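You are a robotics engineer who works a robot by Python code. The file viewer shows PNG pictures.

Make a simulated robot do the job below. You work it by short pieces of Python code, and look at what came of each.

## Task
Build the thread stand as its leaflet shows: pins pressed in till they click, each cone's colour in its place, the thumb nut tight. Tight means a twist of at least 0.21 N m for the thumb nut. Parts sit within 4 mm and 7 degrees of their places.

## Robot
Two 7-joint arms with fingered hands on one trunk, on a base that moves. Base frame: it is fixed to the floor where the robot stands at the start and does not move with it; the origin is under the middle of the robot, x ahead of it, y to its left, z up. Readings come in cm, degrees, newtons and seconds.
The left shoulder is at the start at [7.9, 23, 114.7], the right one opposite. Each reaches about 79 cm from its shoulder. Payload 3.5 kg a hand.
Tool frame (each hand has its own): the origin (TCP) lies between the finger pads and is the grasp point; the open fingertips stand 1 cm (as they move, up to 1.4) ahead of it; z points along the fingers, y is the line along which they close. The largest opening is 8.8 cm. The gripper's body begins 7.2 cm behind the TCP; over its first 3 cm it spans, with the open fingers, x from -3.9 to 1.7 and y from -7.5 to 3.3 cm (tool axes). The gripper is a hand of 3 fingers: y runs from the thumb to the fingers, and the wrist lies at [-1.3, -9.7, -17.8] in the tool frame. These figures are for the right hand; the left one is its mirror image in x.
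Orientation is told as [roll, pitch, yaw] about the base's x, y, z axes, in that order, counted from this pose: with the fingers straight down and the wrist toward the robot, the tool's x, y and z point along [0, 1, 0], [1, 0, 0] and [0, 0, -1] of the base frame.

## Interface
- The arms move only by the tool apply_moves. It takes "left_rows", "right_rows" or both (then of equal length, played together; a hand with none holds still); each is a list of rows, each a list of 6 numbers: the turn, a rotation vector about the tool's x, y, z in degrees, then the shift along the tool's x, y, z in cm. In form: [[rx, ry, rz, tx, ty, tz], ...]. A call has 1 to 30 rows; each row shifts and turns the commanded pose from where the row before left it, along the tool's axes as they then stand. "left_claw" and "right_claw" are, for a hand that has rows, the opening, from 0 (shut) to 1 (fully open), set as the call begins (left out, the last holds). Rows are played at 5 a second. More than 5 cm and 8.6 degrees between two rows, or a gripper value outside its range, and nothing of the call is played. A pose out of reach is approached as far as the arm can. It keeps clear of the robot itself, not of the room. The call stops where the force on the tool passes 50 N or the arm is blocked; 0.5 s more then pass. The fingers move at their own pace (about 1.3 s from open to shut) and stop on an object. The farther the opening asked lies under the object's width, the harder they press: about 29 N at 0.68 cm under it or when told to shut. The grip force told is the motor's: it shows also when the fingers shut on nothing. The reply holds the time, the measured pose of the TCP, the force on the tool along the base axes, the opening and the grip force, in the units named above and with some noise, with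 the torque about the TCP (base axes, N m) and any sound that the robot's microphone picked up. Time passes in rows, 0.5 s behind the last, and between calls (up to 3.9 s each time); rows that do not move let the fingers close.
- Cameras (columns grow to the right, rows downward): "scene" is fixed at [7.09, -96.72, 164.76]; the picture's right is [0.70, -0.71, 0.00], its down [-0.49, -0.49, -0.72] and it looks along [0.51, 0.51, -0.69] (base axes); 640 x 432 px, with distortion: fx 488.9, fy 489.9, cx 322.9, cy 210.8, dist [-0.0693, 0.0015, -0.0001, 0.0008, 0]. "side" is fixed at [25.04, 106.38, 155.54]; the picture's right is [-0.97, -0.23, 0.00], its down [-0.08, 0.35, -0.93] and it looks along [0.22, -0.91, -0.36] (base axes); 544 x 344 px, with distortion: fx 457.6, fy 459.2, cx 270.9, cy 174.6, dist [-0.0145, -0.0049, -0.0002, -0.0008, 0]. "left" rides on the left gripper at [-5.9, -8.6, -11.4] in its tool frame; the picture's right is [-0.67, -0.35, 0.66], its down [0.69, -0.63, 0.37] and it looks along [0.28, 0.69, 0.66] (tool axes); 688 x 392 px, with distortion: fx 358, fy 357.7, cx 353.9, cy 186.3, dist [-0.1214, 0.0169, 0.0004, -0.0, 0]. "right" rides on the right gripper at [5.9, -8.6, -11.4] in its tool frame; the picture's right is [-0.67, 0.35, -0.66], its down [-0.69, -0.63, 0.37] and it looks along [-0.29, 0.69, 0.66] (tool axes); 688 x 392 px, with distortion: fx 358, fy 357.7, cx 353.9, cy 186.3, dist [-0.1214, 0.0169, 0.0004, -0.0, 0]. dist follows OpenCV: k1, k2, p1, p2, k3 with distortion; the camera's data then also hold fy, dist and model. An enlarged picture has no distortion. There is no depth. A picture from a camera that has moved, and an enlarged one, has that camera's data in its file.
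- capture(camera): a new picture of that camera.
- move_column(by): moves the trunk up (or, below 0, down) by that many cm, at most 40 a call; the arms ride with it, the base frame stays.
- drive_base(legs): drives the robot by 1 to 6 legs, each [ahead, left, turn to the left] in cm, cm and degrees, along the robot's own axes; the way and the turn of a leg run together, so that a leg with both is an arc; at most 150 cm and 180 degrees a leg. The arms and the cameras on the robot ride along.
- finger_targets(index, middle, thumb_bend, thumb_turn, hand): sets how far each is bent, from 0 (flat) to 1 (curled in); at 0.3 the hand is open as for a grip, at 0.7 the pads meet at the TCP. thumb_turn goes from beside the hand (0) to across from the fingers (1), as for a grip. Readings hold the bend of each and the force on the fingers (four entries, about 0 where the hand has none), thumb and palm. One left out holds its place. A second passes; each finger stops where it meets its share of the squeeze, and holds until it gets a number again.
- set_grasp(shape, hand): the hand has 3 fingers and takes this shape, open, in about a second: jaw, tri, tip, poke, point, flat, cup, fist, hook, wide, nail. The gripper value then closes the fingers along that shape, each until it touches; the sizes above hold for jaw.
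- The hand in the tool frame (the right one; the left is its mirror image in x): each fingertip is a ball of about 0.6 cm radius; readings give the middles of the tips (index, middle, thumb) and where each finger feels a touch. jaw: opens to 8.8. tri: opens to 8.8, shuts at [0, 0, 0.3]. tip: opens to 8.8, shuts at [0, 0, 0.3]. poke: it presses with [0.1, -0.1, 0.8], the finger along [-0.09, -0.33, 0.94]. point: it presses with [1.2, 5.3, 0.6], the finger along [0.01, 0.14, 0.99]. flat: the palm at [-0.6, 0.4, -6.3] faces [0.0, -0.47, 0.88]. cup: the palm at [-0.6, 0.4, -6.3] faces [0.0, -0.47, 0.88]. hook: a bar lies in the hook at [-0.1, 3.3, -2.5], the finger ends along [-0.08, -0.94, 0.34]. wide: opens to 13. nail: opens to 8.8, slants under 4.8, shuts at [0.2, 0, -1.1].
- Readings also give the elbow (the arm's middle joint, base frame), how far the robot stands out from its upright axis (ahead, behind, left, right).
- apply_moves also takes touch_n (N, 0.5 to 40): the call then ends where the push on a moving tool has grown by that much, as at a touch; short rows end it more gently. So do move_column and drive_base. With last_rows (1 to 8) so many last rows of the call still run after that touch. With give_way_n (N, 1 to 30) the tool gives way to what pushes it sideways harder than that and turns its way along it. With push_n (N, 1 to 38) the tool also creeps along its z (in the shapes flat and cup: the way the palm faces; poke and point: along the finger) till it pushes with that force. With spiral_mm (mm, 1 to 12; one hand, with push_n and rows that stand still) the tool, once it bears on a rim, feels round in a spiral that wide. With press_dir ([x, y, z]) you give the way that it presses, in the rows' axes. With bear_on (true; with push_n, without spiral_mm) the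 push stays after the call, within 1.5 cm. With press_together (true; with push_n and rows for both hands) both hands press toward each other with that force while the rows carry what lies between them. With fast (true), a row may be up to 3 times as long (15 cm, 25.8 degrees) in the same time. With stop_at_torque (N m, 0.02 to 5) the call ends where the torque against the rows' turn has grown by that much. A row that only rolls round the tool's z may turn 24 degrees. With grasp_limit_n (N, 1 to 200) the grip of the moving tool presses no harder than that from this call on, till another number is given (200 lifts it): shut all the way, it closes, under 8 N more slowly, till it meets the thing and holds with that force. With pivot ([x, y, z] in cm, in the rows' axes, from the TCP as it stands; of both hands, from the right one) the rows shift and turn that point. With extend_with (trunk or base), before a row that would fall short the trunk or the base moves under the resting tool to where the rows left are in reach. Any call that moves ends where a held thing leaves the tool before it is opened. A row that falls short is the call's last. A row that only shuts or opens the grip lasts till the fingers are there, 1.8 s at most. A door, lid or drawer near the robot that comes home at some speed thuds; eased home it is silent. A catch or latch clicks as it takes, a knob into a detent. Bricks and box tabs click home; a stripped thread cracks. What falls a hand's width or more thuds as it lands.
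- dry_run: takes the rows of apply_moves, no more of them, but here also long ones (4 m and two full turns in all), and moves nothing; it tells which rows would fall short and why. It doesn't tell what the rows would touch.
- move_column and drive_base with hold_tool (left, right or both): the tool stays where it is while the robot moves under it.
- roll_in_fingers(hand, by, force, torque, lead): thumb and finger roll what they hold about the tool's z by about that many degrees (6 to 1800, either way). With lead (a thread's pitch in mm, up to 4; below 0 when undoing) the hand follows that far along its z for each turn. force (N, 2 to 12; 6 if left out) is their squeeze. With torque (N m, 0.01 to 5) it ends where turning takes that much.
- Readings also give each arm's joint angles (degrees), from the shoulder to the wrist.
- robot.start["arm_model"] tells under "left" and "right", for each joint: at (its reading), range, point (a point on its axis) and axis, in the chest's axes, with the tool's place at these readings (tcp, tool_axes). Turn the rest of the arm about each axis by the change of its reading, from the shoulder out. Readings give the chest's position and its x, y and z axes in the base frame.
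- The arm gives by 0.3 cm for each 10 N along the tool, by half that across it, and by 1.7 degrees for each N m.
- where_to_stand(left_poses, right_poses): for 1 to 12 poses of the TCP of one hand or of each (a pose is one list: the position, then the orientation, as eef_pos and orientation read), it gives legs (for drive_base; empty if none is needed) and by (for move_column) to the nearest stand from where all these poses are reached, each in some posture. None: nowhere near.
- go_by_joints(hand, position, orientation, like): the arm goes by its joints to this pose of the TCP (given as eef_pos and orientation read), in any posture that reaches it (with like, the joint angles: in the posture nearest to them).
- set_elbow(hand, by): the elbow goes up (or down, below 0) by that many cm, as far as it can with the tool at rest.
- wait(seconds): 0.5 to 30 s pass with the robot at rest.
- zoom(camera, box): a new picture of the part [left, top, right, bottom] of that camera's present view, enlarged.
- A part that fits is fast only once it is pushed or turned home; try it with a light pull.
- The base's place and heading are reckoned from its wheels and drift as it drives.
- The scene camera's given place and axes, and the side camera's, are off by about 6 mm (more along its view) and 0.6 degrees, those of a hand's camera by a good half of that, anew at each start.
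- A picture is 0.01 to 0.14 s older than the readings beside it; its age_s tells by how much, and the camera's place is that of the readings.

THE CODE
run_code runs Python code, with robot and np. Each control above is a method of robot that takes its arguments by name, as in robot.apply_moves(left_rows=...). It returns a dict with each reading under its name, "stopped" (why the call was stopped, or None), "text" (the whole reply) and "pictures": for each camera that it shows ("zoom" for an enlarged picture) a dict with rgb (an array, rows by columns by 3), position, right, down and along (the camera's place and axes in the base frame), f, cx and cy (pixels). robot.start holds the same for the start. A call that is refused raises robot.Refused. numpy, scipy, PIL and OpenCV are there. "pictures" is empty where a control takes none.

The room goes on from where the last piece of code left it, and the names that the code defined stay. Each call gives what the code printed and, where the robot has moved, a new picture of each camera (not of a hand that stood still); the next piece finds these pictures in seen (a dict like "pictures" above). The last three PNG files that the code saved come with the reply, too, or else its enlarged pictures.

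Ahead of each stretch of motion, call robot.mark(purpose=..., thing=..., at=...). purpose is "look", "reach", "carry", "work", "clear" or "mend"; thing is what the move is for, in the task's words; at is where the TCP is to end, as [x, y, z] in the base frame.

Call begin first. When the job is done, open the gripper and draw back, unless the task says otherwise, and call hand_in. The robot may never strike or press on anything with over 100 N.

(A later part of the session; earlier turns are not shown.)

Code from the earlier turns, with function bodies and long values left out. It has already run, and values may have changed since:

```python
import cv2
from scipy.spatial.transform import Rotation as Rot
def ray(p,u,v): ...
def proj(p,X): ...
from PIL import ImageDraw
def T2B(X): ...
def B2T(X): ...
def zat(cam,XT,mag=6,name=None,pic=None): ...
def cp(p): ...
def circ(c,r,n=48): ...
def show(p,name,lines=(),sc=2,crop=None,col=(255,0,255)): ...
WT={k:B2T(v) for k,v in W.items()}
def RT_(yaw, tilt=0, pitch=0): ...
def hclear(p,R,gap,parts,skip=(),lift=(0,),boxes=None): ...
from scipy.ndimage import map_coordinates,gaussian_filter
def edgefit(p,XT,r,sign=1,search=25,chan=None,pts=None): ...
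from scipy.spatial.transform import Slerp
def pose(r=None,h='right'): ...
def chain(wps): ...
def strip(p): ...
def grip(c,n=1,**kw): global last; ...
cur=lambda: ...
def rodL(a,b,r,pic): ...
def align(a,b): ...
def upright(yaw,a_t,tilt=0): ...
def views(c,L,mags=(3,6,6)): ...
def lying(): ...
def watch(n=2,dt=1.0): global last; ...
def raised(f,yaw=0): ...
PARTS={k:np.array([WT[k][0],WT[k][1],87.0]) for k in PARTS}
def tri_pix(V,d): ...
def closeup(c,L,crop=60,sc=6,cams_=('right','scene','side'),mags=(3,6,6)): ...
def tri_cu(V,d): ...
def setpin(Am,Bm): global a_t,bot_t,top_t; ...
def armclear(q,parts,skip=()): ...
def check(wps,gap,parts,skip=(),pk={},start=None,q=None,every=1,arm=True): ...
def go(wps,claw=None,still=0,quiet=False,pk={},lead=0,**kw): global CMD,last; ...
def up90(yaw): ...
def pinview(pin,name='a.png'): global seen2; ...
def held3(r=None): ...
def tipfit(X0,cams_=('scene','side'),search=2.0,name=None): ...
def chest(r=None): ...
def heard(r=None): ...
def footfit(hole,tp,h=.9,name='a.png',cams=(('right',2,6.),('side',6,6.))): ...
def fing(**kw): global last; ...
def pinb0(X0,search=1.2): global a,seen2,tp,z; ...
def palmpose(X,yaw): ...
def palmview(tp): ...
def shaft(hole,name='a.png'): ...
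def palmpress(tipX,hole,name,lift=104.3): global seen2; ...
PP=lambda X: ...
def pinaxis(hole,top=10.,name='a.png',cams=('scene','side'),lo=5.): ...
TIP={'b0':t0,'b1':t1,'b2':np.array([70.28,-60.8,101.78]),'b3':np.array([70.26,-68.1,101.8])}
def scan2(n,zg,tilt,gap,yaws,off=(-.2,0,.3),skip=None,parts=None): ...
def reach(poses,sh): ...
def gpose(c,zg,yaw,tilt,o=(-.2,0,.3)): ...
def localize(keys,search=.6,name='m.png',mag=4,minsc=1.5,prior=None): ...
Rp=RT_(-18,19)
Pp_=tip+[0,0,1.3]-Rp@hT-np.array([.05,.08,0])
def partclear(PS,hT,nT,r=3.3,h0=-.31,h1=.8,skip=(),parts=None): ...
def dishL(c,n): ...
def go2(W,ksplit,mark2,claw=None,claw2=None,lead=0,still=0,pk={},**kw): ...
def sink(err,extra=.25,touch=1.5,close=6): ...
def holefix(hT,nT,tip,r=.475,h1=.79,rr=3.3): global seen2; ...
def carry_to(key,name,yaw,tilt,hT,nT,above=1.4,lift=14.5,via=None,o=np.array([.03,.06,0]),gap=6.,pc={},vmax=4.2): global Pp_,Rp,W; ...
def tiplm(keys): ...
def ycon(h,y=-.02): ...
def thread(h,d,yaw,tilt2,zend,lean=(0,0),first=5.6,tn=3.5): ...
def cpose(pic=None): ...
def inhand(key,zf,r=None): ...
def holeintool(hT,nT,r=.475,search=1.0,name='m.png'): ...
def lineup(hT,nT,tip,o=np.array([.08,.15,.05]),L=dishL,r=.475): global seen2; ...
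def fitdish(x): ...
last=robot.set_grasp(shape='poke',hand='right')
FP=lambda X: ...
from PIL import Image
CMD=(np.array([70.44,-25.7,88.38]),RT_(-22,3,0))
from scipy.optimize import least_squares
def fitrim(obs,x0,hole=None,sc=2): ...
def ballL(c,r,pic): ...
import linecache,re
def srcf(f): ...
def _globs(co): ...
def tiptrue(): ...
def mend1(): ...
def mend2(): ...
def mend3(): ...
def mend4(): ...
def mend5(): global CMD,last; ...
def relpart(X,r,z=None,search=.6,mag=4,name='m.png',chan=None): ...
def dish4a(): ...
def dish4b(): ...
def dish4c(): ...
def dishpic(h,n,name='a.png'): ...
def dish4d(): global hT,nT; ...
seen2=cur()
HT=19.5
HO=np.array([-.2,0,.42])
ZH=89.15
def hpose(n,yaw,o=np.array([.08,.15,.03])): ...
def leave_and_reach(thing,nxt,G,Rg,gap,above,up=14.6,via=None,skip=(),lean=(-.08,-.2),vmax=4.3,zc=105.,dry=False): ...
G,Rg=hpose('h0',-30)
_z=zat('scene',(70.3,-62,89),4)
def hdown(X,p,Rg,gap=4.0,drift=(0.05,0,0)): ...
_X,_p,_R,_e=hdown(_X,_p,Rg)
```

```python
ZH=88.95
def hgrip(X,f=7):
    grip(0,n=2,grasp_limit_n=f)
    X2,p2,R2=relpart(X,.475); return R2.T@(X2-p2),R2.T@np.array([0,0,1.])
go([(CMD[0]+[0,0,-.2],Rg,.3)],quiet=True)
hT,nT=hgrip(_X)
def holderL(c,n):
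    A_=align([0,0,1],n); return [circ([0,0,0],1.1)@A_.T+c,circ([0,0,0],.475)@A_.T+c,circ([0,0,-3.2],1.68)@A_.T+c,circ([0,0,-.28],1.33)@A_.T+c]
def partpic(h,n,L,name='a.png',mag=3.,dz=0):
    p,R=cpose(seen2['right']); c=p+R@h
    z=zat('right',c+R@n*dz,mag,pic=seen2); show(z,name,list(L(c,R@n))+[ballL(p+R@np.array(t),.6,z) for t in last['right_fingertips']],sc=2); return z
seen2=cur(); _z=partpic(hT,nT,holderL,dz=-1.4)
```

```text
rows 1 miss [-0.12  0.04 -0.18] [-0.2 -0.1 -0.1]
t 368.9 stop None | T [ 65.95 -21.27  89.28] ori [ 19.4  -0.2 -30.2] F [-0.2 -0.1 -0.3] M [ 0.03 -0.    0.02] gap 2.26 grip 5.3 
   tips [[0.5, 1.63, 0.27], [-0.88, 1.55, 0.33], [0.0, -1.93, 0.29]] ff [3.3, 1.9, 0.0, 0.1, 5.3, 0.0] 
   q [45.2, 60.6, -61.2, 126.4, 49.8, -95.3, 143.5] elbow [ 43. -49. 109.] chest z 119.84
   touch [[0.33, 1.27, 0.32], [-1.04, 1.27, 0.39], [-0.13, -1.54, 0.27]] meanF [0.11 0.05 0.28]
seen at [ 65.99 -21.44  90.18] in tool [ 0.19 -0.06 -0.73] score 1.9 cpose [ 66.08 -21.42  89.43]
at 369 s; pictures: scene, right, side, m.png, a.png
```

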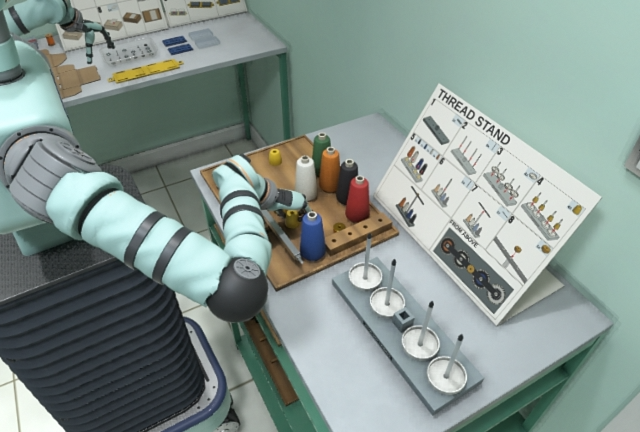

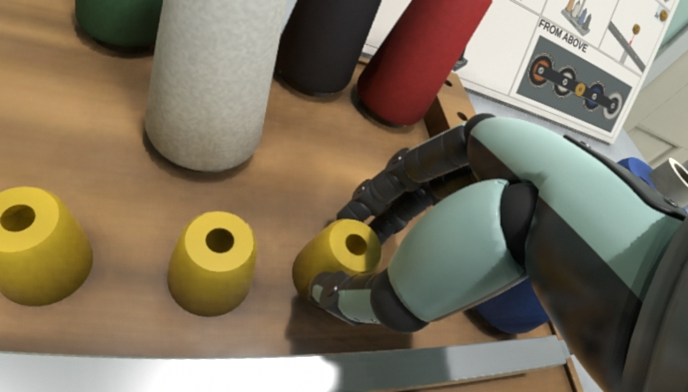

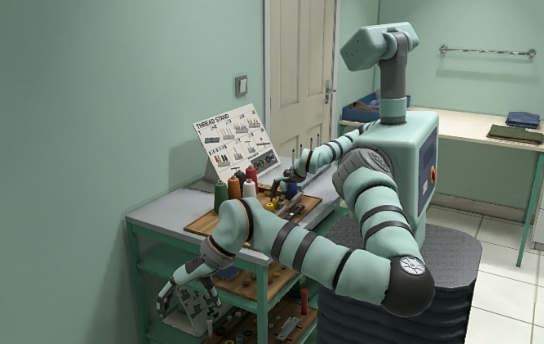

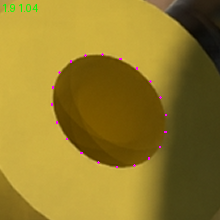

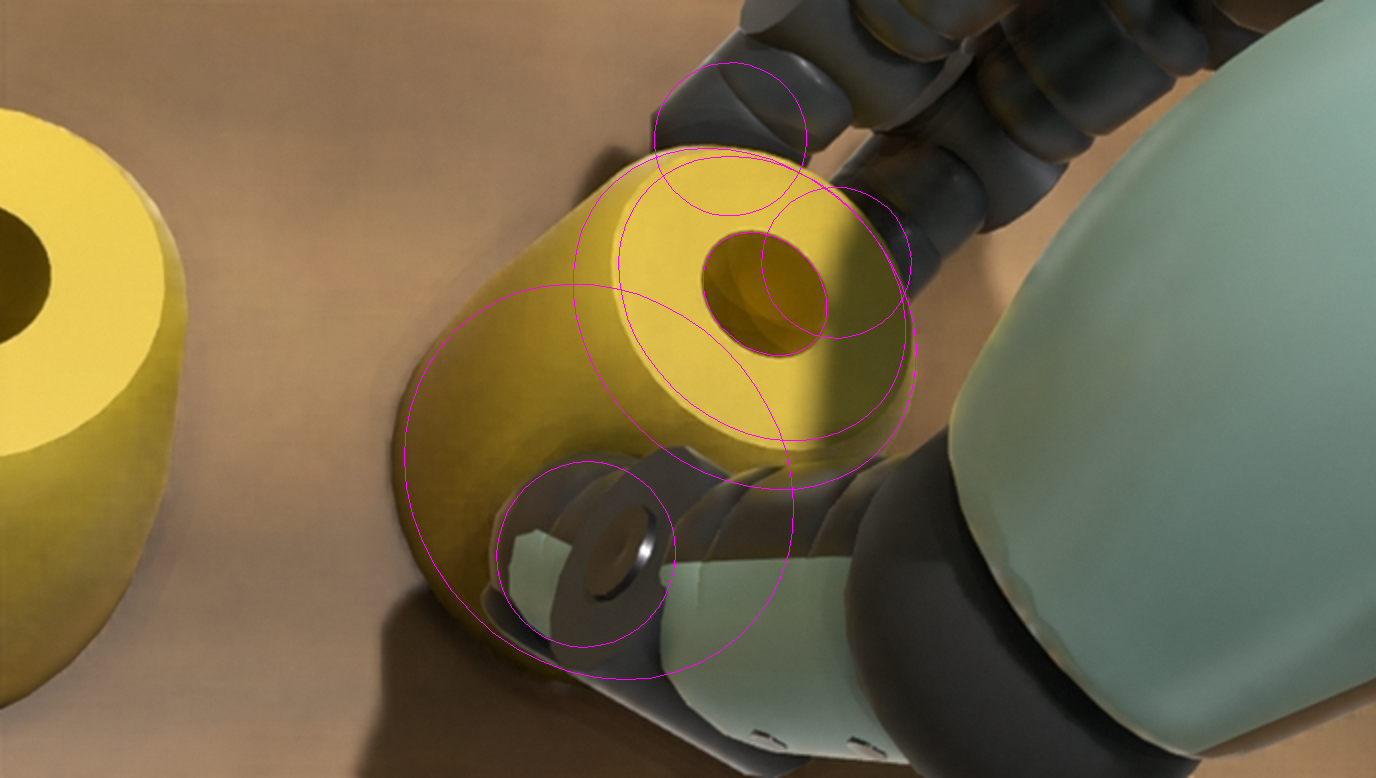

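```python
def holderL(c,n):
    A_=align([0,0,1],n); return [circ([0,0,0],1.15)@A_.T+c,circ([0,0,0],.475)@A_.T+c,circ([0,0,-3.15],1.76)@A_.T+c]
def hline(hT,nT,key,o=np.array([.08,.22,.03]),L=holderL,length=3.2,r=.475):
    global seen2,_z
    seen2=cur(); tip=TIP[key]; p,R=cpose(seen2['right'])
    z=zat('right',p+R@hT,4,pic=seen2); q=cp(z); c=p+R@hT; n=R@nT; dep=(T2B(c)-q['position'])@q['along']
    uv,d,s,sc_,EE=edgefit(z,c,r,1,.6*z['f']/dep); o_,dr=ray(q,*uv); o_=B2T(o_); dr=B2T(dr); X=o_+dr*((c-o_)@n)/(dr@n)
    print('top hole shift in tool',R.T@(X-c),'score',round(s,1),'cam-read',p-pose()[0]); tiplm([k for k in TIP if k!=key])
    print('bottom - tip',c+o-n*length-tip,'axis',n)
    _z=partpic(hT,nT,L,'b.png',mag=2.2,dz=-length*.7); c=c+o
    z=zat('side',c,6,pic=seen2); u,v=proj(cp(z),T2B(c-n*length)).astype(int); i1=show(z,None,L(c,n)+rodL(tip,tip-[0,0,5],.4,z),sc=5,crop=(u-60,v-65,u+60,v+55))
    z=zat('scene',c-n*length,6,pic=seen2); u,v=proj(cp(z),T2B(c-n*length)).astype(int); i2=show(z,None,L(c,n)+rodL(tip,tip-[0,0,9],.4,z),sc=2.5,crop=(u-150,v-110,u+150,v+130))
    S=Image.new('RGB',(i1.width+i2.width,600)); S.paste(i1,(0,0)); S.paste(i2,(i1.width,0)); S.save('a.png'); return c-n*length-tip
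def hcarry(key,name,yaw,via,lift=9,o=np.array([.08,.22,.03])):
    global Pp_,Rp
    p,R=CMD; Rp=RT_(yaw,HT); hB=hT-3.2*nT; Pp_=TIP[key]+[0,0,.8]-Rp@hB-o; Rm=Slerp([0,1],Rot.from_matrix([R,Rp]))(.7).as_matrix()
    W_=[(p+[0,0,lift],R,3.,5),(np.array(via,float),Rm,None,6),(Pp_+[0,1.5,1.6],Rp,None,2),(Pp_,Rp)]
    PS,_=check(W_,2.6,PARTS,start=CMD,pk=dict(vmax=4.4,acc=.9),skip=('rimL','rimF')); c=partclear(PS,hB,nT,r=1.76,h0=0,h1=3.2,skip=('table','rimL','rimF'))
    if min(x[0] for x in c)<.45 or min(hclear(a_,b_,2.6,PARTS,('rimL','rimF'))[0] for a_,b_ in PS)<.3: print('NOT GOING'); return False
    robot.mark(purpose='carry',thing=name,at=list(T2B(Pp_-[0,0,13.9])))
    go(W_,pk=dict(vmax=4.4,acc=.9),still=1); return not last['stopped']
_H0=PARTS.pop('h0')
if hcarry('b3','first holder',-18,[67,-31,107.5],lift=12): d_=hline(hT,nT,'b3')
```

```text
20 rows: 1.7mast 2.5mast 3.5blue 4.5blue 5.4blue 5.9blue 5.9blue 6.6blue 7.7blue 6.3pinB0 4.1pinB0 4.6pinB0 3.8pinB1 5.0pinB1 3.9pinB2 4.0pinB2 4.0pinB3 3.3pinB3 2.6pinB3 2.4pinB3
   arm (np.float64(10.3), 'blue', 0) q end [ 37.  82. -17.  45. 125. -76.  10.] elbow [ 36. -55. 119.] err 0.00
  part: 1.9h1 2.1h1 2.6h1 4.8h1 6.0blue 5.2blue 4.7blue 5.2blue 6.3blue 5.9pinB0 3.2pinB0 2.9pinB0 2.7pinB1 2.9pinB1 2.7pinB2 2.4pinB2 2.7pinB3 2.1pinB3 1.2pinB3 0.7pinB3
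rows 21 miss [ 0.05  0.02 -0.39] [-0.1 -0.1 -0.2]
t 373.8 stop None | T [ 70.33 -68.26 104.63] ori [ 19.4  -0.1 -18.2] F [-0.1 -0.5 -0.2] M [-0.01  0.02  0.03] gap 1.95 grip 6.7 
   tips [[0.5, 1.39, 0.36], [-1.01, 1.54, 0.29], [-0.09, -1.74, 0.29]] ff [3.9, 2.7, 0.0, 0.1, 6.6, 0.1] 
   q [42.2, 89.0, -38.1, 47.3, 139.3, -67.1, 4.9] elbow [ 35. -55. 121.] chest z 119.96
   touch [[0.31, 1.12, 0.26], [-0.88, 1.18, 0.41], [-0.07, -1.42, 0.3]] meanF None
top hole shift in tool [-0.17 -0.15 -0.06] score 1.8 cam-read [ 0.01 -0.13  0.05]
bottom - tip [ 0.06 -0.11  0.46] axis [ 0. -0.  1.]
at 374 s; pictures: scene, right, side, c.png, b.png, a.png
```

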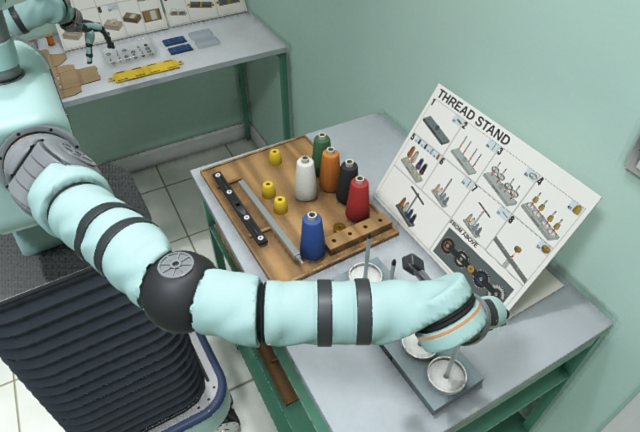

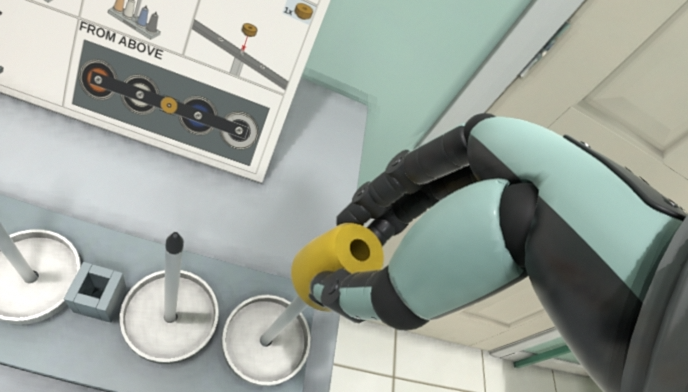

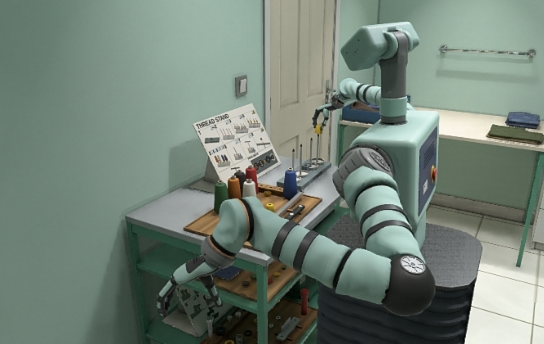

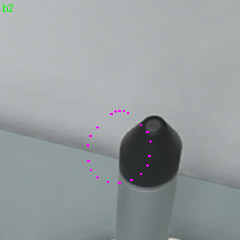

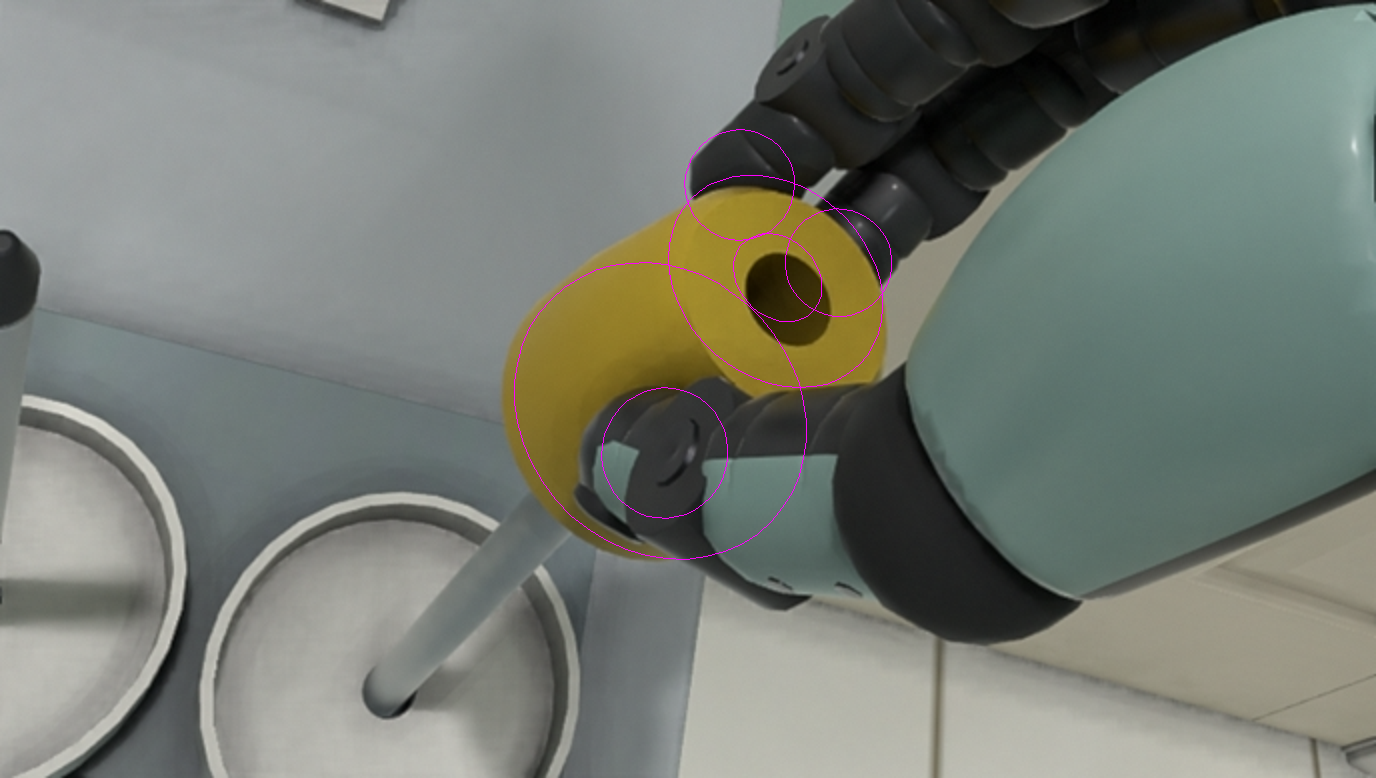

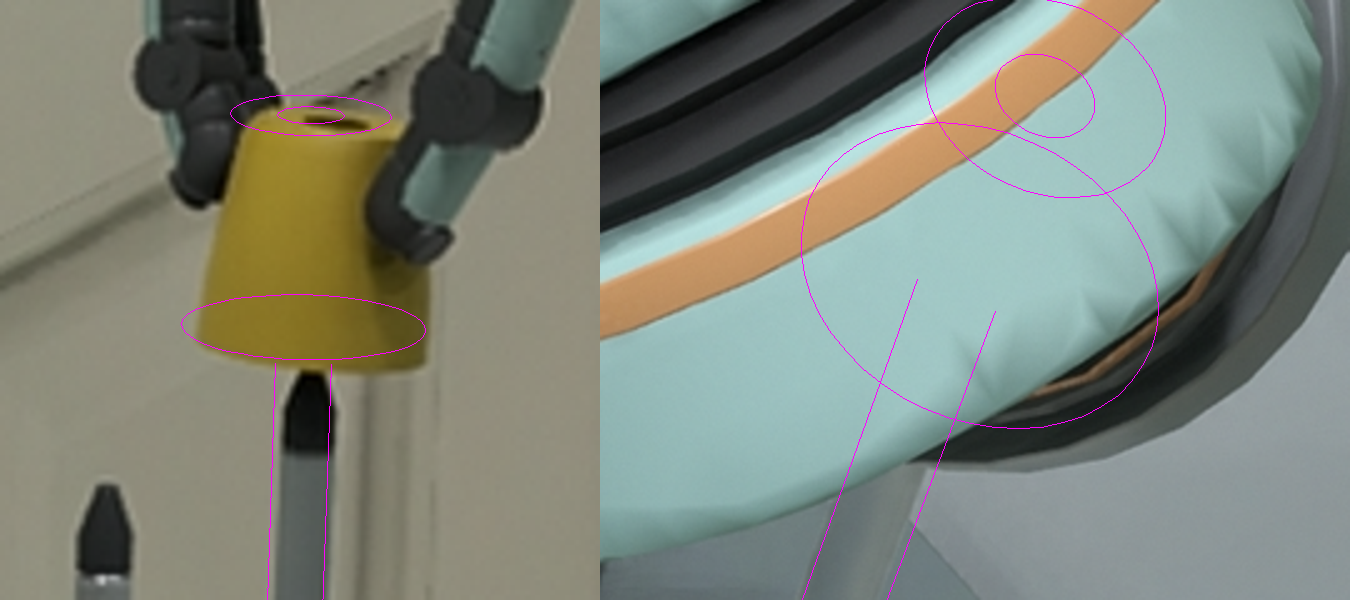

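```python
PROF={'holder':[(0,1.15),(-.26,1.33),(-3.02,1.76),(-3.2,1.62)]}
def ymask(z):
    a=np.asarray(z['rgb']).astype(float); y=(np.minimum(a[...,0],a[...,1]*1.15)-a[...,2])/(a[...,0]+12)
    return y,(a[...,1]/(a[...,0]+1))
def silh(q,c,n,prof):
    A_=align([0,0,1],n); X=np.vstack([circ([0,0,h],r,72)@A_.T+c for h,r in prof]); U=proj(q,T2B(X))
    return U[cv2.convexHull(U.astype(np.float32),returnPoints=False)[:,0]]
def sdpoly(U,P):
    a=U; b=np.roll(U,-1,0); t=b-a; L_=np.linalg.norm(t,axis=1); k=L_>1e-6; a,t=a[k],t[k]/L_[k,None]; nn=np.c_[t[:,1],-t[:,0]]
    if ((U.mean(0)-a)*nn).sum(1).mean()>0: nn=-nn
    return ((P[:,None]-a[None])*nn[None]).sum(2).max(1)
def outline(z,c,n,prof,mask,grow=.55):
    q=cp(z); s=q['f']/((T2B(c)-q['position'])@q['along']); U=silh(q,c,n,prof); H,W_=mask.shape
    roi=np.zeros((H,W_),np.uint8); cv2.fillConvexPoly(roi,np.round(U).astype(np.int32),1); k=int(grow*s)*2+1; roi=cv2.dilate(roi,cv2.getStructuringElement(cv2.MORPH_ELLIPSE,(k,k)))
    m=cv2.morphologyEx((mask&(roi>0)).astype(np.uint8),cv2.MORPH_OPEN,np.ones((3,3),np.uint8)); cs=cv2.findContours(m,cv2.RETR_EXTERNAL,cv2.CHAIN_APPROX_NONE)[0]
    cs=[x for x in cs if len(x)>25]
    if not cs: return np.zeros((0,2)),s
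    P=np.vstack(cs)[:,0].astype(float); Hh=cv2.convexHull(P.astype(np.float32))[:,0].astype(float); P=P[sdpoly(Hh,P)>-1.2]
    P=P[(P[:,0]>1)&(P[:,1]>1)&(P[:,0]<W_-2)&(P[:,1]<H-2)]
    return P[::3],s
def shaftfit(z,key,o,z0,z1,search=.6):
    """sideways place of the pin's shaft in this picture, as a shift (cm, table frame) of the model"""
    q=cp(z); tip=TIP[key]; foot=WT[key]; g=gaussian_filter(np.asarray(z['rgb']).astype(float),(.8,.8,0)); cam=B2T(q['position'])
    zs=np.linspace(z0,z1,24); X=foot+(tip-foot)*((zs-foot[2])/(tip[2]-foot[2]))[:,None]-o; w=np.cross([0,0,1.],X.mean(0)-cam); w/=np.linalg.norm(w)
    def samp(t):
        U=proj(q,T2B(X+w*t)); return np.array([map_coordinates(g[...,k],[U[:,1],U[:,0]],order=1,mode='nearest') for k in range(3)])
    ts=np.arange(-search,search,.01); ed=lambda t:np.sqrt(np.linalg.norm(samp(t+.025)-samp(t-.025),axis=0)).mean()
    sc=np.array([min(ed(t-.39),ed(t+.39))+.3*(ed(t-.39)+ed(t+.39)) for t in ts]); t=ts[np.argmax(sc)]
    return t,w,[X+w*(t-.39),X+w*(t+.39)]
def holdfit(key,hT,nT,o=np.array([.08,.3,.03]),prof=PROF['holder'],length=3.2,r=.475):
    p,R=cpose(seen2['right']); c=p+R@hT; n=R@nT; tip=TIP[key]
    zh=zat('right',c-n*length*.75,2.0,pic=seen2); zs=zat('side',c-n*length*.6+o,6,pic=seen2); qh_=cp(zh); qs_=cp(zs)
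    y,gr=ymask(zh); Ph,sh=outline(zh,c,n,prof,(y>.42)&(gr>.72)); y,gr=ymask(zs); Ps,ss=outline(zs,c+o,n,prof,(y>.42)&(gr>.72))
    uv,d,s,sc_,EE=edgefit(zh,c,r,1,.5*sh)
    th,wh,Lh=shaftfit(zh,key,o,92.5,97.5); ts,ws,Ls=shaftfit(zs,key,np.zeros(3),99.6,100.9,.35)
    def un(x):
        nn=n+[x[3],x[4],0]; return c+x[:3],nn/np.linalg.norm(nn),o+x[5:8]
    def f(x):
        cc,nn,oo=un(x); e=[(sdpoly(silh(qh_,cc,nn,prof),Ph)+.5)/sh/.03*.35,(proj(qh_,T2B(cc))-uv)/sh/.02,(sdpoly(silh(qs_,cc+oo+ws*ts,nn,prof),Ps)+.5)/ss/.05*.35]
        return np.concatenate(e+[[(x[5:8]@wh+th)/.03],x[5:8]/[.12,.2,.12],x[:3]/.2,x[3:5]/.1])
    s_=least_squares(f,np.zeros(8),loss='soft_l1',diff_step=None,x_scale=.1); cc,nn,oo=un(s_.x)
    print('shaft shift hand %.2f side %.2f'%(th,ts),'o',oo,'in-hand shift',R.T@(cc-c),'axis',nn,'rms',np.sqrt(np.mean(s_.fun**2)).round(2),len(Ph),len(Ps))
    d=cc+oo-nn*length-tip; print('bottom - tip',d,'top - tip',cc+oo-tip)
    ims=[]
    for z,q,cx,P,Lp,sc in ((zh,qh_,cc,Ph,Lh,1.5),(zs,qs_,cc+oo+ws*ts,Ps,Ls,5)):
        u,v=proj(q,T2B(cx-nn*length*.7)).astype(int); k=int(300/sc); cr=(u-k,v-k,u+k,v+k); A_=align([0,0,1],nn)
        im=show(z,None,Lp+[circ([0,0,0],r)@A_.T+cx],sc=sc,crop=cr); dr=ImageDraw.Draw(im); tf=lambda U:(U-np.array(cr[:2])+.5)*sc-.5
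        U=tf(silh(q,cx,nn,prof)); dr.line([tuple(a) for a in np.vstack([U,U[:1]])],fill=(255,0,255))
        for a in tf(P): dr.ellipse([a[0]-1,a[1]-1,a[0]+1,a[1]+1],fill=(0,255,0))
        ims.append(im)
    S=Image.new('RGB',(1200,600)); S.paste(ims[0],(0,0)); S.paste(ims[1],(600,0)); S.save('a.png')
    return R.T@(cc-p),R.T@nn,d,oo
_h,_n,d_,_oo=holdfit('b3',hT,nT)
```

```text
shaft shift hand 0.19 side -0.11 o [ 0.15  0.05 -0.15] in-hand shift [-0.18 -0.08  0.01] axis [-0.01 -0.1   1.  ] rms 0.43 104 44
bottom - tip [ 0.03 -0.1   0.23] top - tip [ 0.01 -0.41  3.42]
at 374 s; pictures: a.png
```

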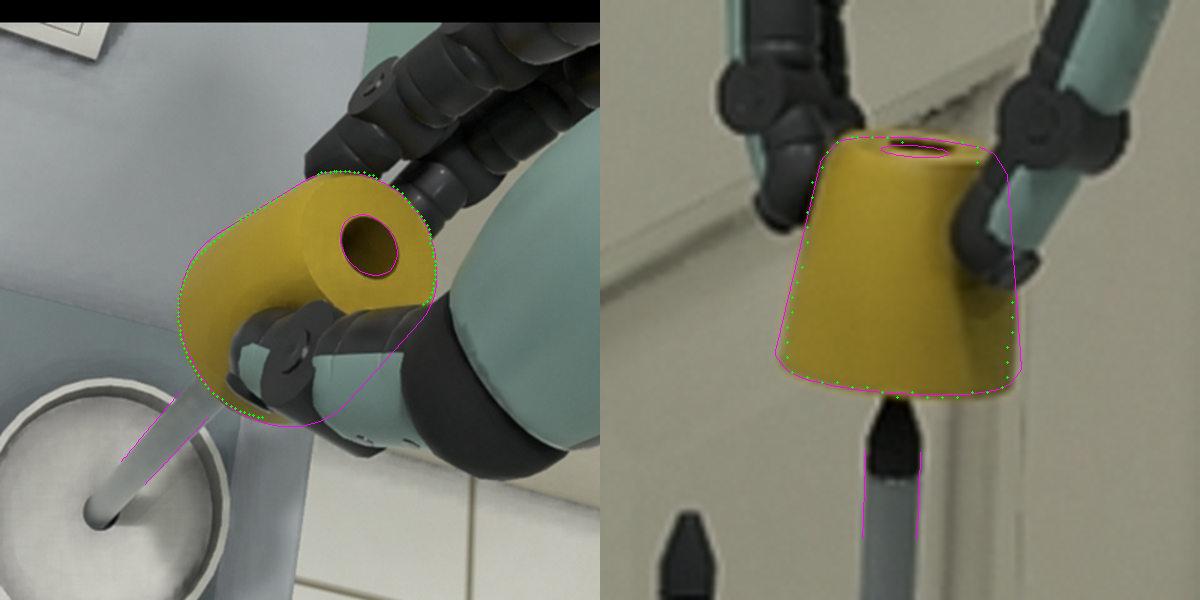

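```python
def shaftline(z,key,o,z0,z1,search=.6,zt=101.8):
    q=cp(z); tip=TIP[key]; foot=WT[key]; g=gaussian_filter(np.asarray(z['rgb']).astype(float),(.8,.8,0)); cam=B2T(q['position'])
    zs=np.linspace(z0,z1,40); k=(zs-z0)/(z1-z0); X=foot+(tip-foot)*((zs-foot[2])/(tip[2]-foot[2]))[:,None]-o; w=np.cross([0,0,1.],X.mean(0)-cam); w/=np.linalg.norm(w)
    ts=np.arange(-search-.8,search+.8,.01); G_=X[:,None]+w*ts[None,:,None]; U=proj(q,T2B(G_.reshape(-1,3)))
    I=np.stack([map_coordinates(g[...,c],[U[:,1],U[:,0]],order=1,mode='nearest').reshape(len(zs),-1) for c in range(3)],-1)
    E=np.sqrt(np.linalg.norm(np.roll(I,-2,1)-np.roll(I,2,1),axis=2)); bst=(-1,)
    for a in np.arange(-search,search,.01):
        for b in np.arange(-.3,.3,.01):
            t=a+b*k; l=E[np.arange(len(zs)),np.round((t-.395-ts[0])/.01).astype(int)].mean(); r=E[np.arange(len(zs)),np.round((t+.395-ts[0])/.01).astype(int)].mean(); s=min(l,r)+.4*(l+r)
            if s>bst[0]: bst=(s,a,b)
    _,a,b=bst; t=(a+b*k)[:,None]; print('   shaft: low %.2f high %.2f'%(a,a+b))
    return a+b*(zt-z0)/(z1-z0),w,[X+w*(t-.395),X+w*(t+.395)]
_s=''.join(linecache.getlines(holdfit.__code__.co_filename)); _s=_s[_s.index('def holdfit'):_s.index('_h,_n,d_,_oo=')]
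_s=_s.replace("shaftfit(zh,key,o,92.5,97.5)","shaftline(zh,key,o,*zr)").replace("length=3.2,r=.475):","length=3.2,r=.475,zr=(89.6,97.5)):").replace("length*.75,2.0,pic","length*1.6,1.7,pic")
exec(_s); HOLDFIT_SRC=_s
_h,_n,d_,_oo=holdfit('b3',hT,nT)
```

```text
shaft: low 0.22 high 0.19
shaft shift hand 0.17 side -0.11 o [ 0.13  0.08 -0.13] in-hand shift [-0.18 -0.07  0.02] axis [-0.01 -0.1   1.  ] rms 0.43 90 43
bottom - tip [ 0.02 -0.08  0.23] top - tip [ 0.   -0.39  3.42]
at 374 s; pictures: a.png
```

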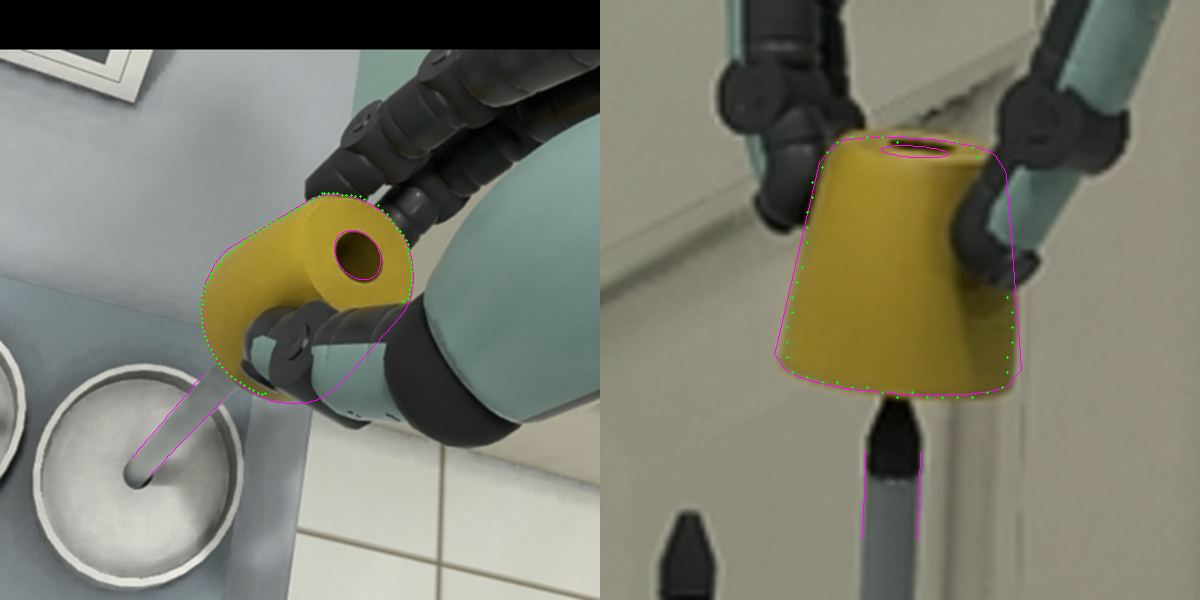

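```python
def slide(key,h,n,d,length=3.2,zb=88.71,gh=2.1,tn=3.5,extra=.15):
    """d: lower end minus pin tip; the grip point (gh above the lower end) is steered onto the pin's axis"""
    p,R=CMD; nw=R@n; dg=d+nw*gh; foot=WT[key]-TIP[key]; tot=d[2]+101.8-zb
    e0=-d*[1,1,0]*.75-dg*[1,1,0]*.25; e1=-dg*[1,1,0]
    W_=[(p+e0-[0,0,max(d[2]-.1,.1)],R,.4,.1),(p+(e0+e1)/2-[0,0,d[2]+1.2],R,.4,.3),(p+e1-[0,0,d[2]+3],R,.5,.3),(p+e1+foot*[.9,.9,0]-[0,0,tot-.7],R,1.2,.3),(p+e1+foot*[.9,.9,0]-[0,0,tot+extra],R,.25)]
    go(W_,pk=dict(acc=.6),touch_n=tn); print('went down',p[2]-pose()[0][2],'of',tot)
slide('b3',_h,_n,d_)
seen2=cur(); _V=views(WT['b3']+[0,0,2.5],lambda z:holderL(WT['b3']+[0,0,3.51],np.array([0,0,1.])),mags=(1.5,6,6))
```

```text
rows 20 miss [ 0.05 -0.16  0.02] [-0.1 -0.1 -0.1]
t 380.3 stop None | T [ 70.33 -68.04  91.47] ori [ 19.4  -0.2 -18.2] F [ 1.2  0.1 -0.1] M [-0.1  -0.06 -0.03] gap 2.14 grip 6.9 
   tips [[0.51, 1.51, 0.29], [-0.88, 1.53, 0.27], [0.17, -1.79, 0.2]] ff [4.4, 4.6, 0.0, 0.0, 6.3, 0.1] 
   q [35.1, 76.8, -38.2, 39.6, 139.7, -55.5, -10.2] elbow [ 37. -54. 114.] chest z 119.94
   touch [[0.31, 1.19, 0.31], [-0.94, 1.35, 0.44], [0.0, -1.43, 0.26]] meanF None
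went down 13.452467045353714 of 13.324826101624595
at 380 s; pictures: scene, right, side, a.png, b.png, c.png
```

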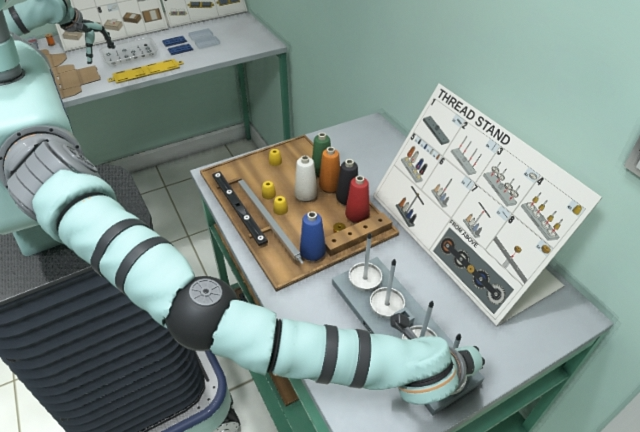

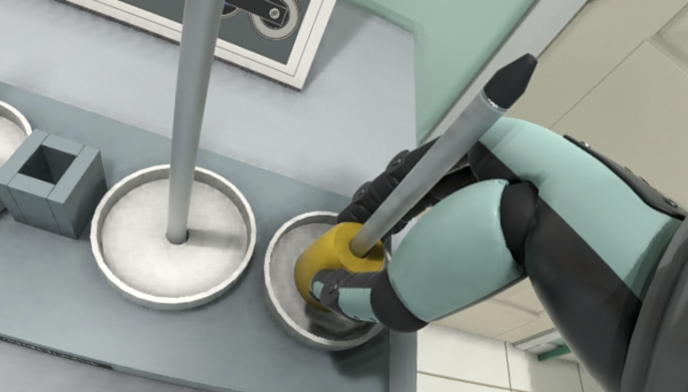

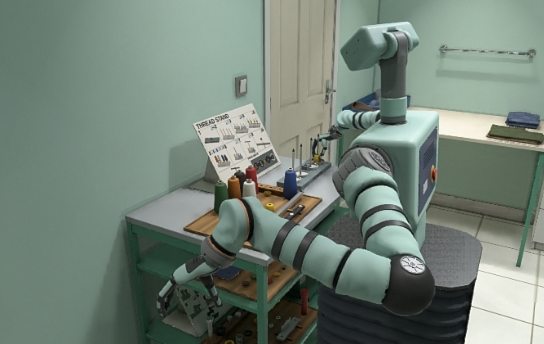

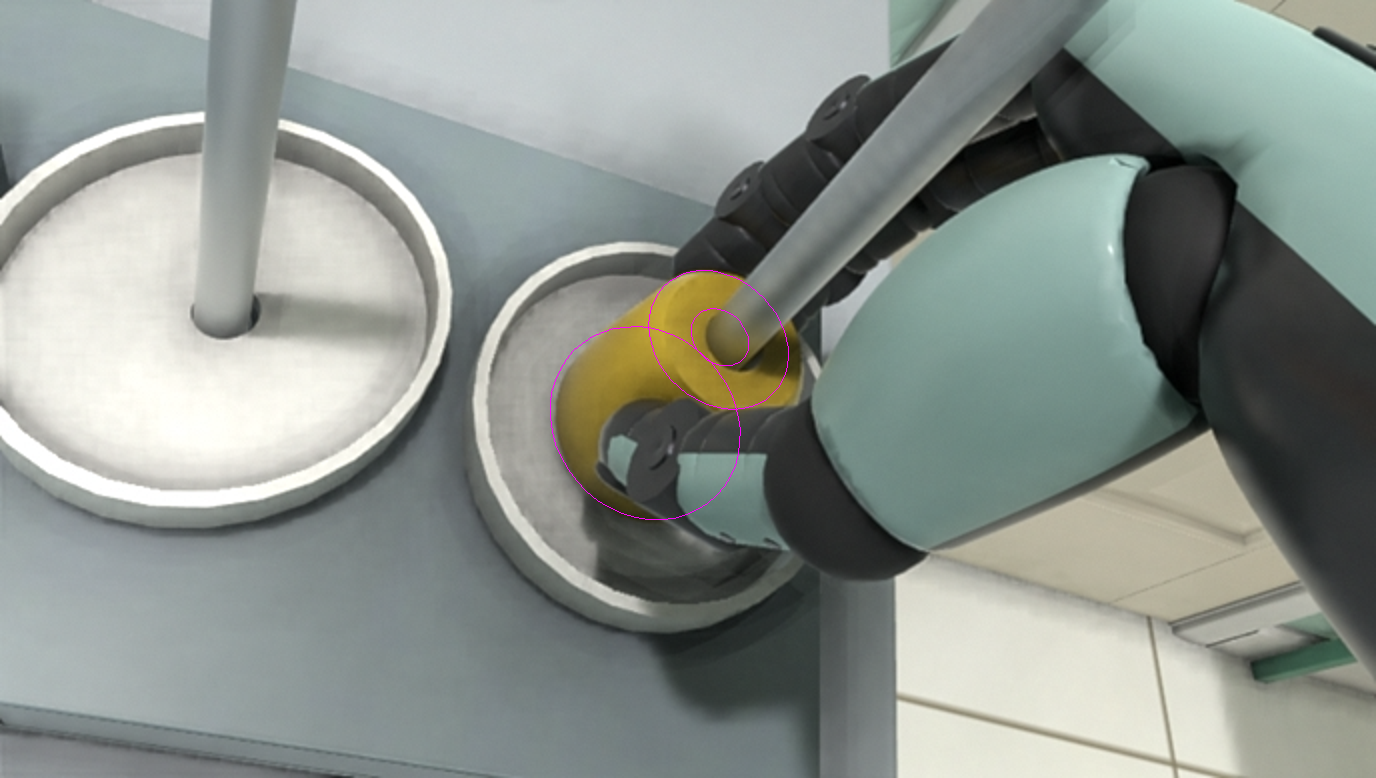

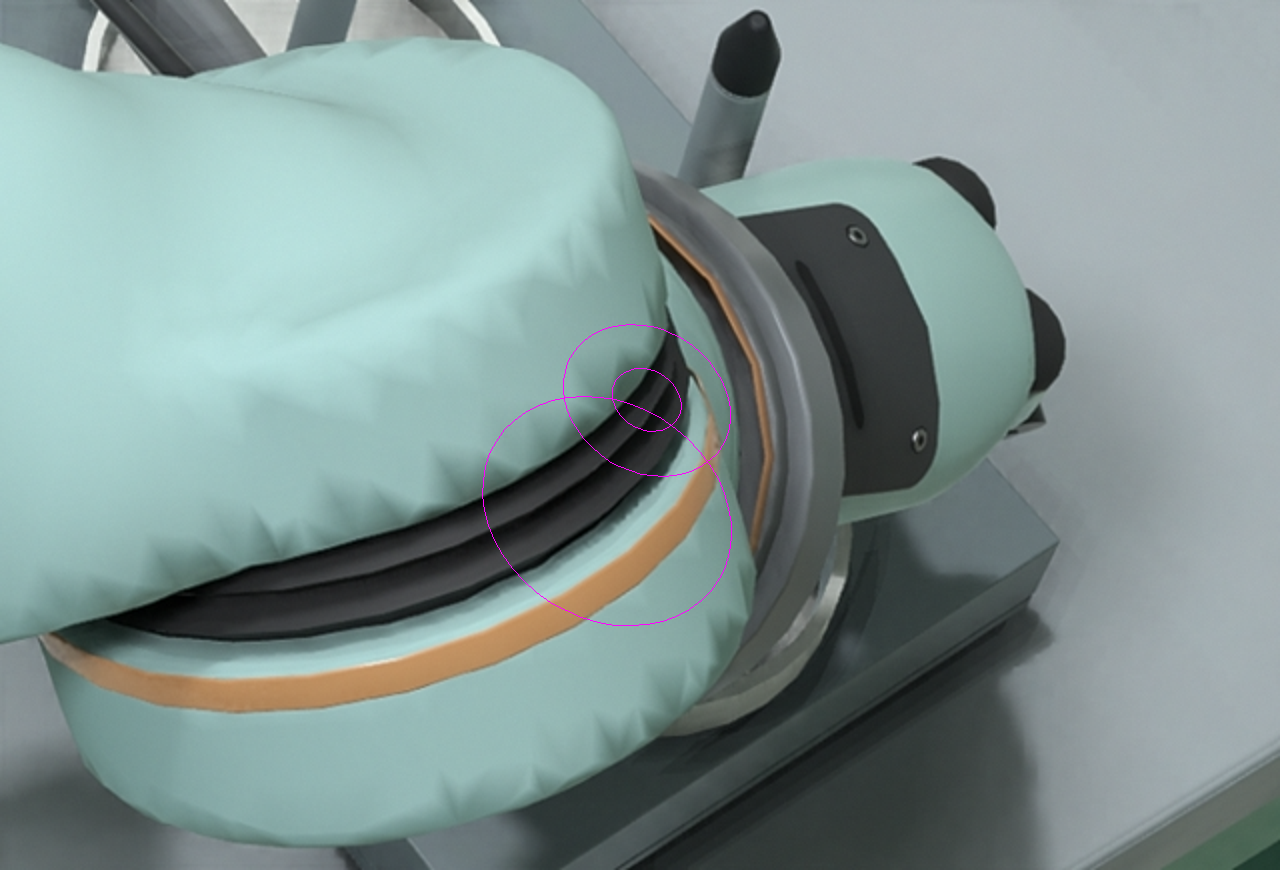

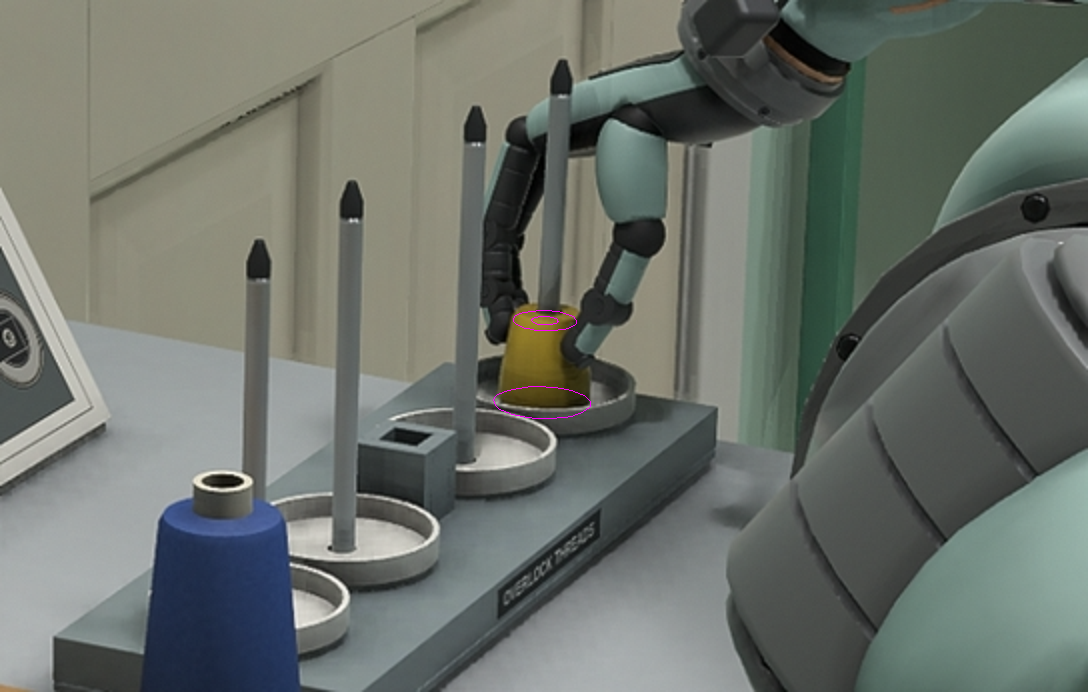

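```python
go([(CMD[0]+[0,0.05,-.35],CMD[1],.25)],touch_n=2,quiet=True); print(last['stopped'],pose()[0])
PARTS['hB3']=np.array([70.27,-67.99,88.71])
print(' '.join('%d:%.1f%s'%((y,)+(lambda a:(a[0],a[1][:4]))(hclear(PARTS['h1']*[1,1,0]+[0,0,ZH]-RT_(y,HT)@HO,RT_(y,HT),4.,PARTS,('h1',),(0,1,2,4,6,9,12)))) for y in range(-45,-19,5)))
G,Rg=hpose('h1',-35)
leave_and_reach('first holder','second holder',G,Rg,4.0,3.2,up=13.2,skip=('dish3','hB3'),dry=True)
```

```text
rows 2 miss [0.04 0.02 0.2 ] [-0.1 -0.1 -0.1]
stopped in row 2 (right hand): the force on the tool changed by as much as was asked; the commanded pose now lies on the row's line, as far along as the tool got [ 70.33 -67.86  91.3 ]
-45:1.0mast -40:0.8mast -35:0.7mast -30:0.6mast -25:0.5mast -20:0.4mast
24 rows: 0.4pinB3 0.5pinB3 1.0pinB3 1.6pinB3 1.6pinB3 1.8pinB3 2.9pinB3 1.9pinB2 3.5pinB2 2.7pinB1 2.1pinB1 2.0pinB0 2.7pinB0 5.3blue 4.7blue 5.1blue 6.7blue 6.2white 4.6white 3.4white 2.7white 2.5white 2.0h1 1.5h1
   arm (np.float64(8.7), 'pinB3', 0) q end [  45.   46.  -54.  126.   61. -121.  154.] elbow [ 45. -44. 105.] err 0.00
every row is in reach
at 381 s; pictures: scene, side
```

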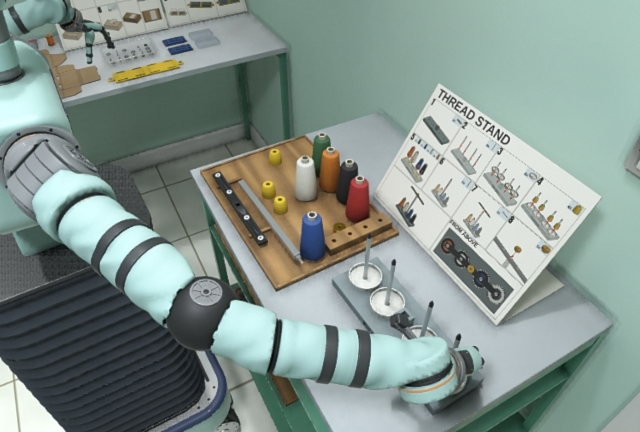

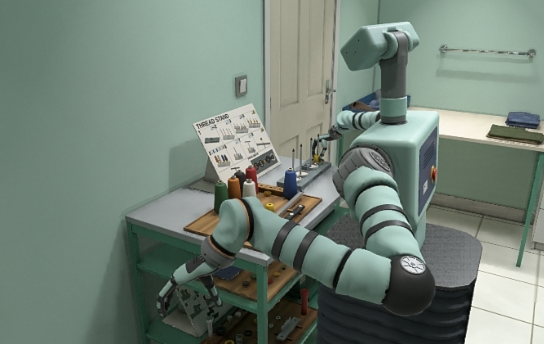

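```python
G,Rg=hpose('h1',-28)
leave_and_reach('first holder','second holder',G,Rg,4.0,3.0,up=13.4,skip=('dish3','hB3'),lean=(-.08,-.3),zc=105.5)
_X,_p,_R=relpart(WT['h1']-[.08,.15,.03],.475)
print('descent needed',_X-[0,0,90.21-ZH]-Rg@HO-_p)
_z=zat('scene',(70.3,-64,91),5); show(_z,'b.png',holderL(WT['b3']+[0,0,3.51],np.array([0,0,1.])))
```

```text
24 rows: 0.4pinB3 0.6pinB3 1.1pinB3 1.6pinB3 1.6pinB3 2.0pinB3 3.0pinB3 2.1pinB2 3.6pinB2 3.0pinB1 2.5pinB1 2.4pinB0 3.2pinB0 5.7blue 5.0blue 5.5blue 7.0blue 6.0white 4.4white 3.2white 2.4white 2.1white 1.9h1 1.4h1
   arm (np.float64(8.7), 'pinB3', 0) q end [  44.   49.  -53.  127.   57. -111.  143.] elbow [ 44. -45. 105.] err 0.00
every row is in reach
t 382.8 stop None | T [ 70.13 -67.86  91.31] ori [ 19.4  -0.1 -18.2] F [ 0.2 -0.   0.3] M [ 0.02  0.01 -0.04] gap 3.89 grip 0.1 
   tips [[0.47, 2.58, 0.42], [-0.96, 2.59, 0.3], [-0.05, -2.59, 0.22]] ff [0.0, 0.1, 0.0, 0.1, 0.0, 0.1] 
   q [34.8, 76.7, -38.0, 39.8, 139.5, -55.4, -10.2] elbow [ 37. -54. 115.] chest z 119.94
   touch None meanF [ 0.46 -0.04  0.32]
rows 25 miss [-0.02  0.1   0.43] [0.1 0.3 0.2]
t 388.6 stop None | T [ 65.51 -16.03  92.81] ori [ 19.5   0.3 -27.8] F [ 0.1 -0.2  0.4] M [ 0.01 -0.03 -0.02] gap 3.97 grip 0.0 
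   tips [[0.47, 2.58, 0.42], [-0.96, 2.59, 0.3], [0.03, -2.77, 0.28]] ff [0.0, 0.0, 0.0, 0.0, 0.0, 0.0] 
   q [54.0, 54.9, -64.1, 128.5, 59.3, -105.9, 150.5] elbow [ 47. -46. 110.] chest z 119.98
   touch None meanF None
seen at [ 65.63 -16.1   90.18] in tool [-0.72  0.04  2.46] score 2.2 cpose [ 65.54 -16.21  92.74]
descent needed [ 0.11  0.16 -3.36]
at 389 s; pictures: scene, right, side, m.png, b.png
```

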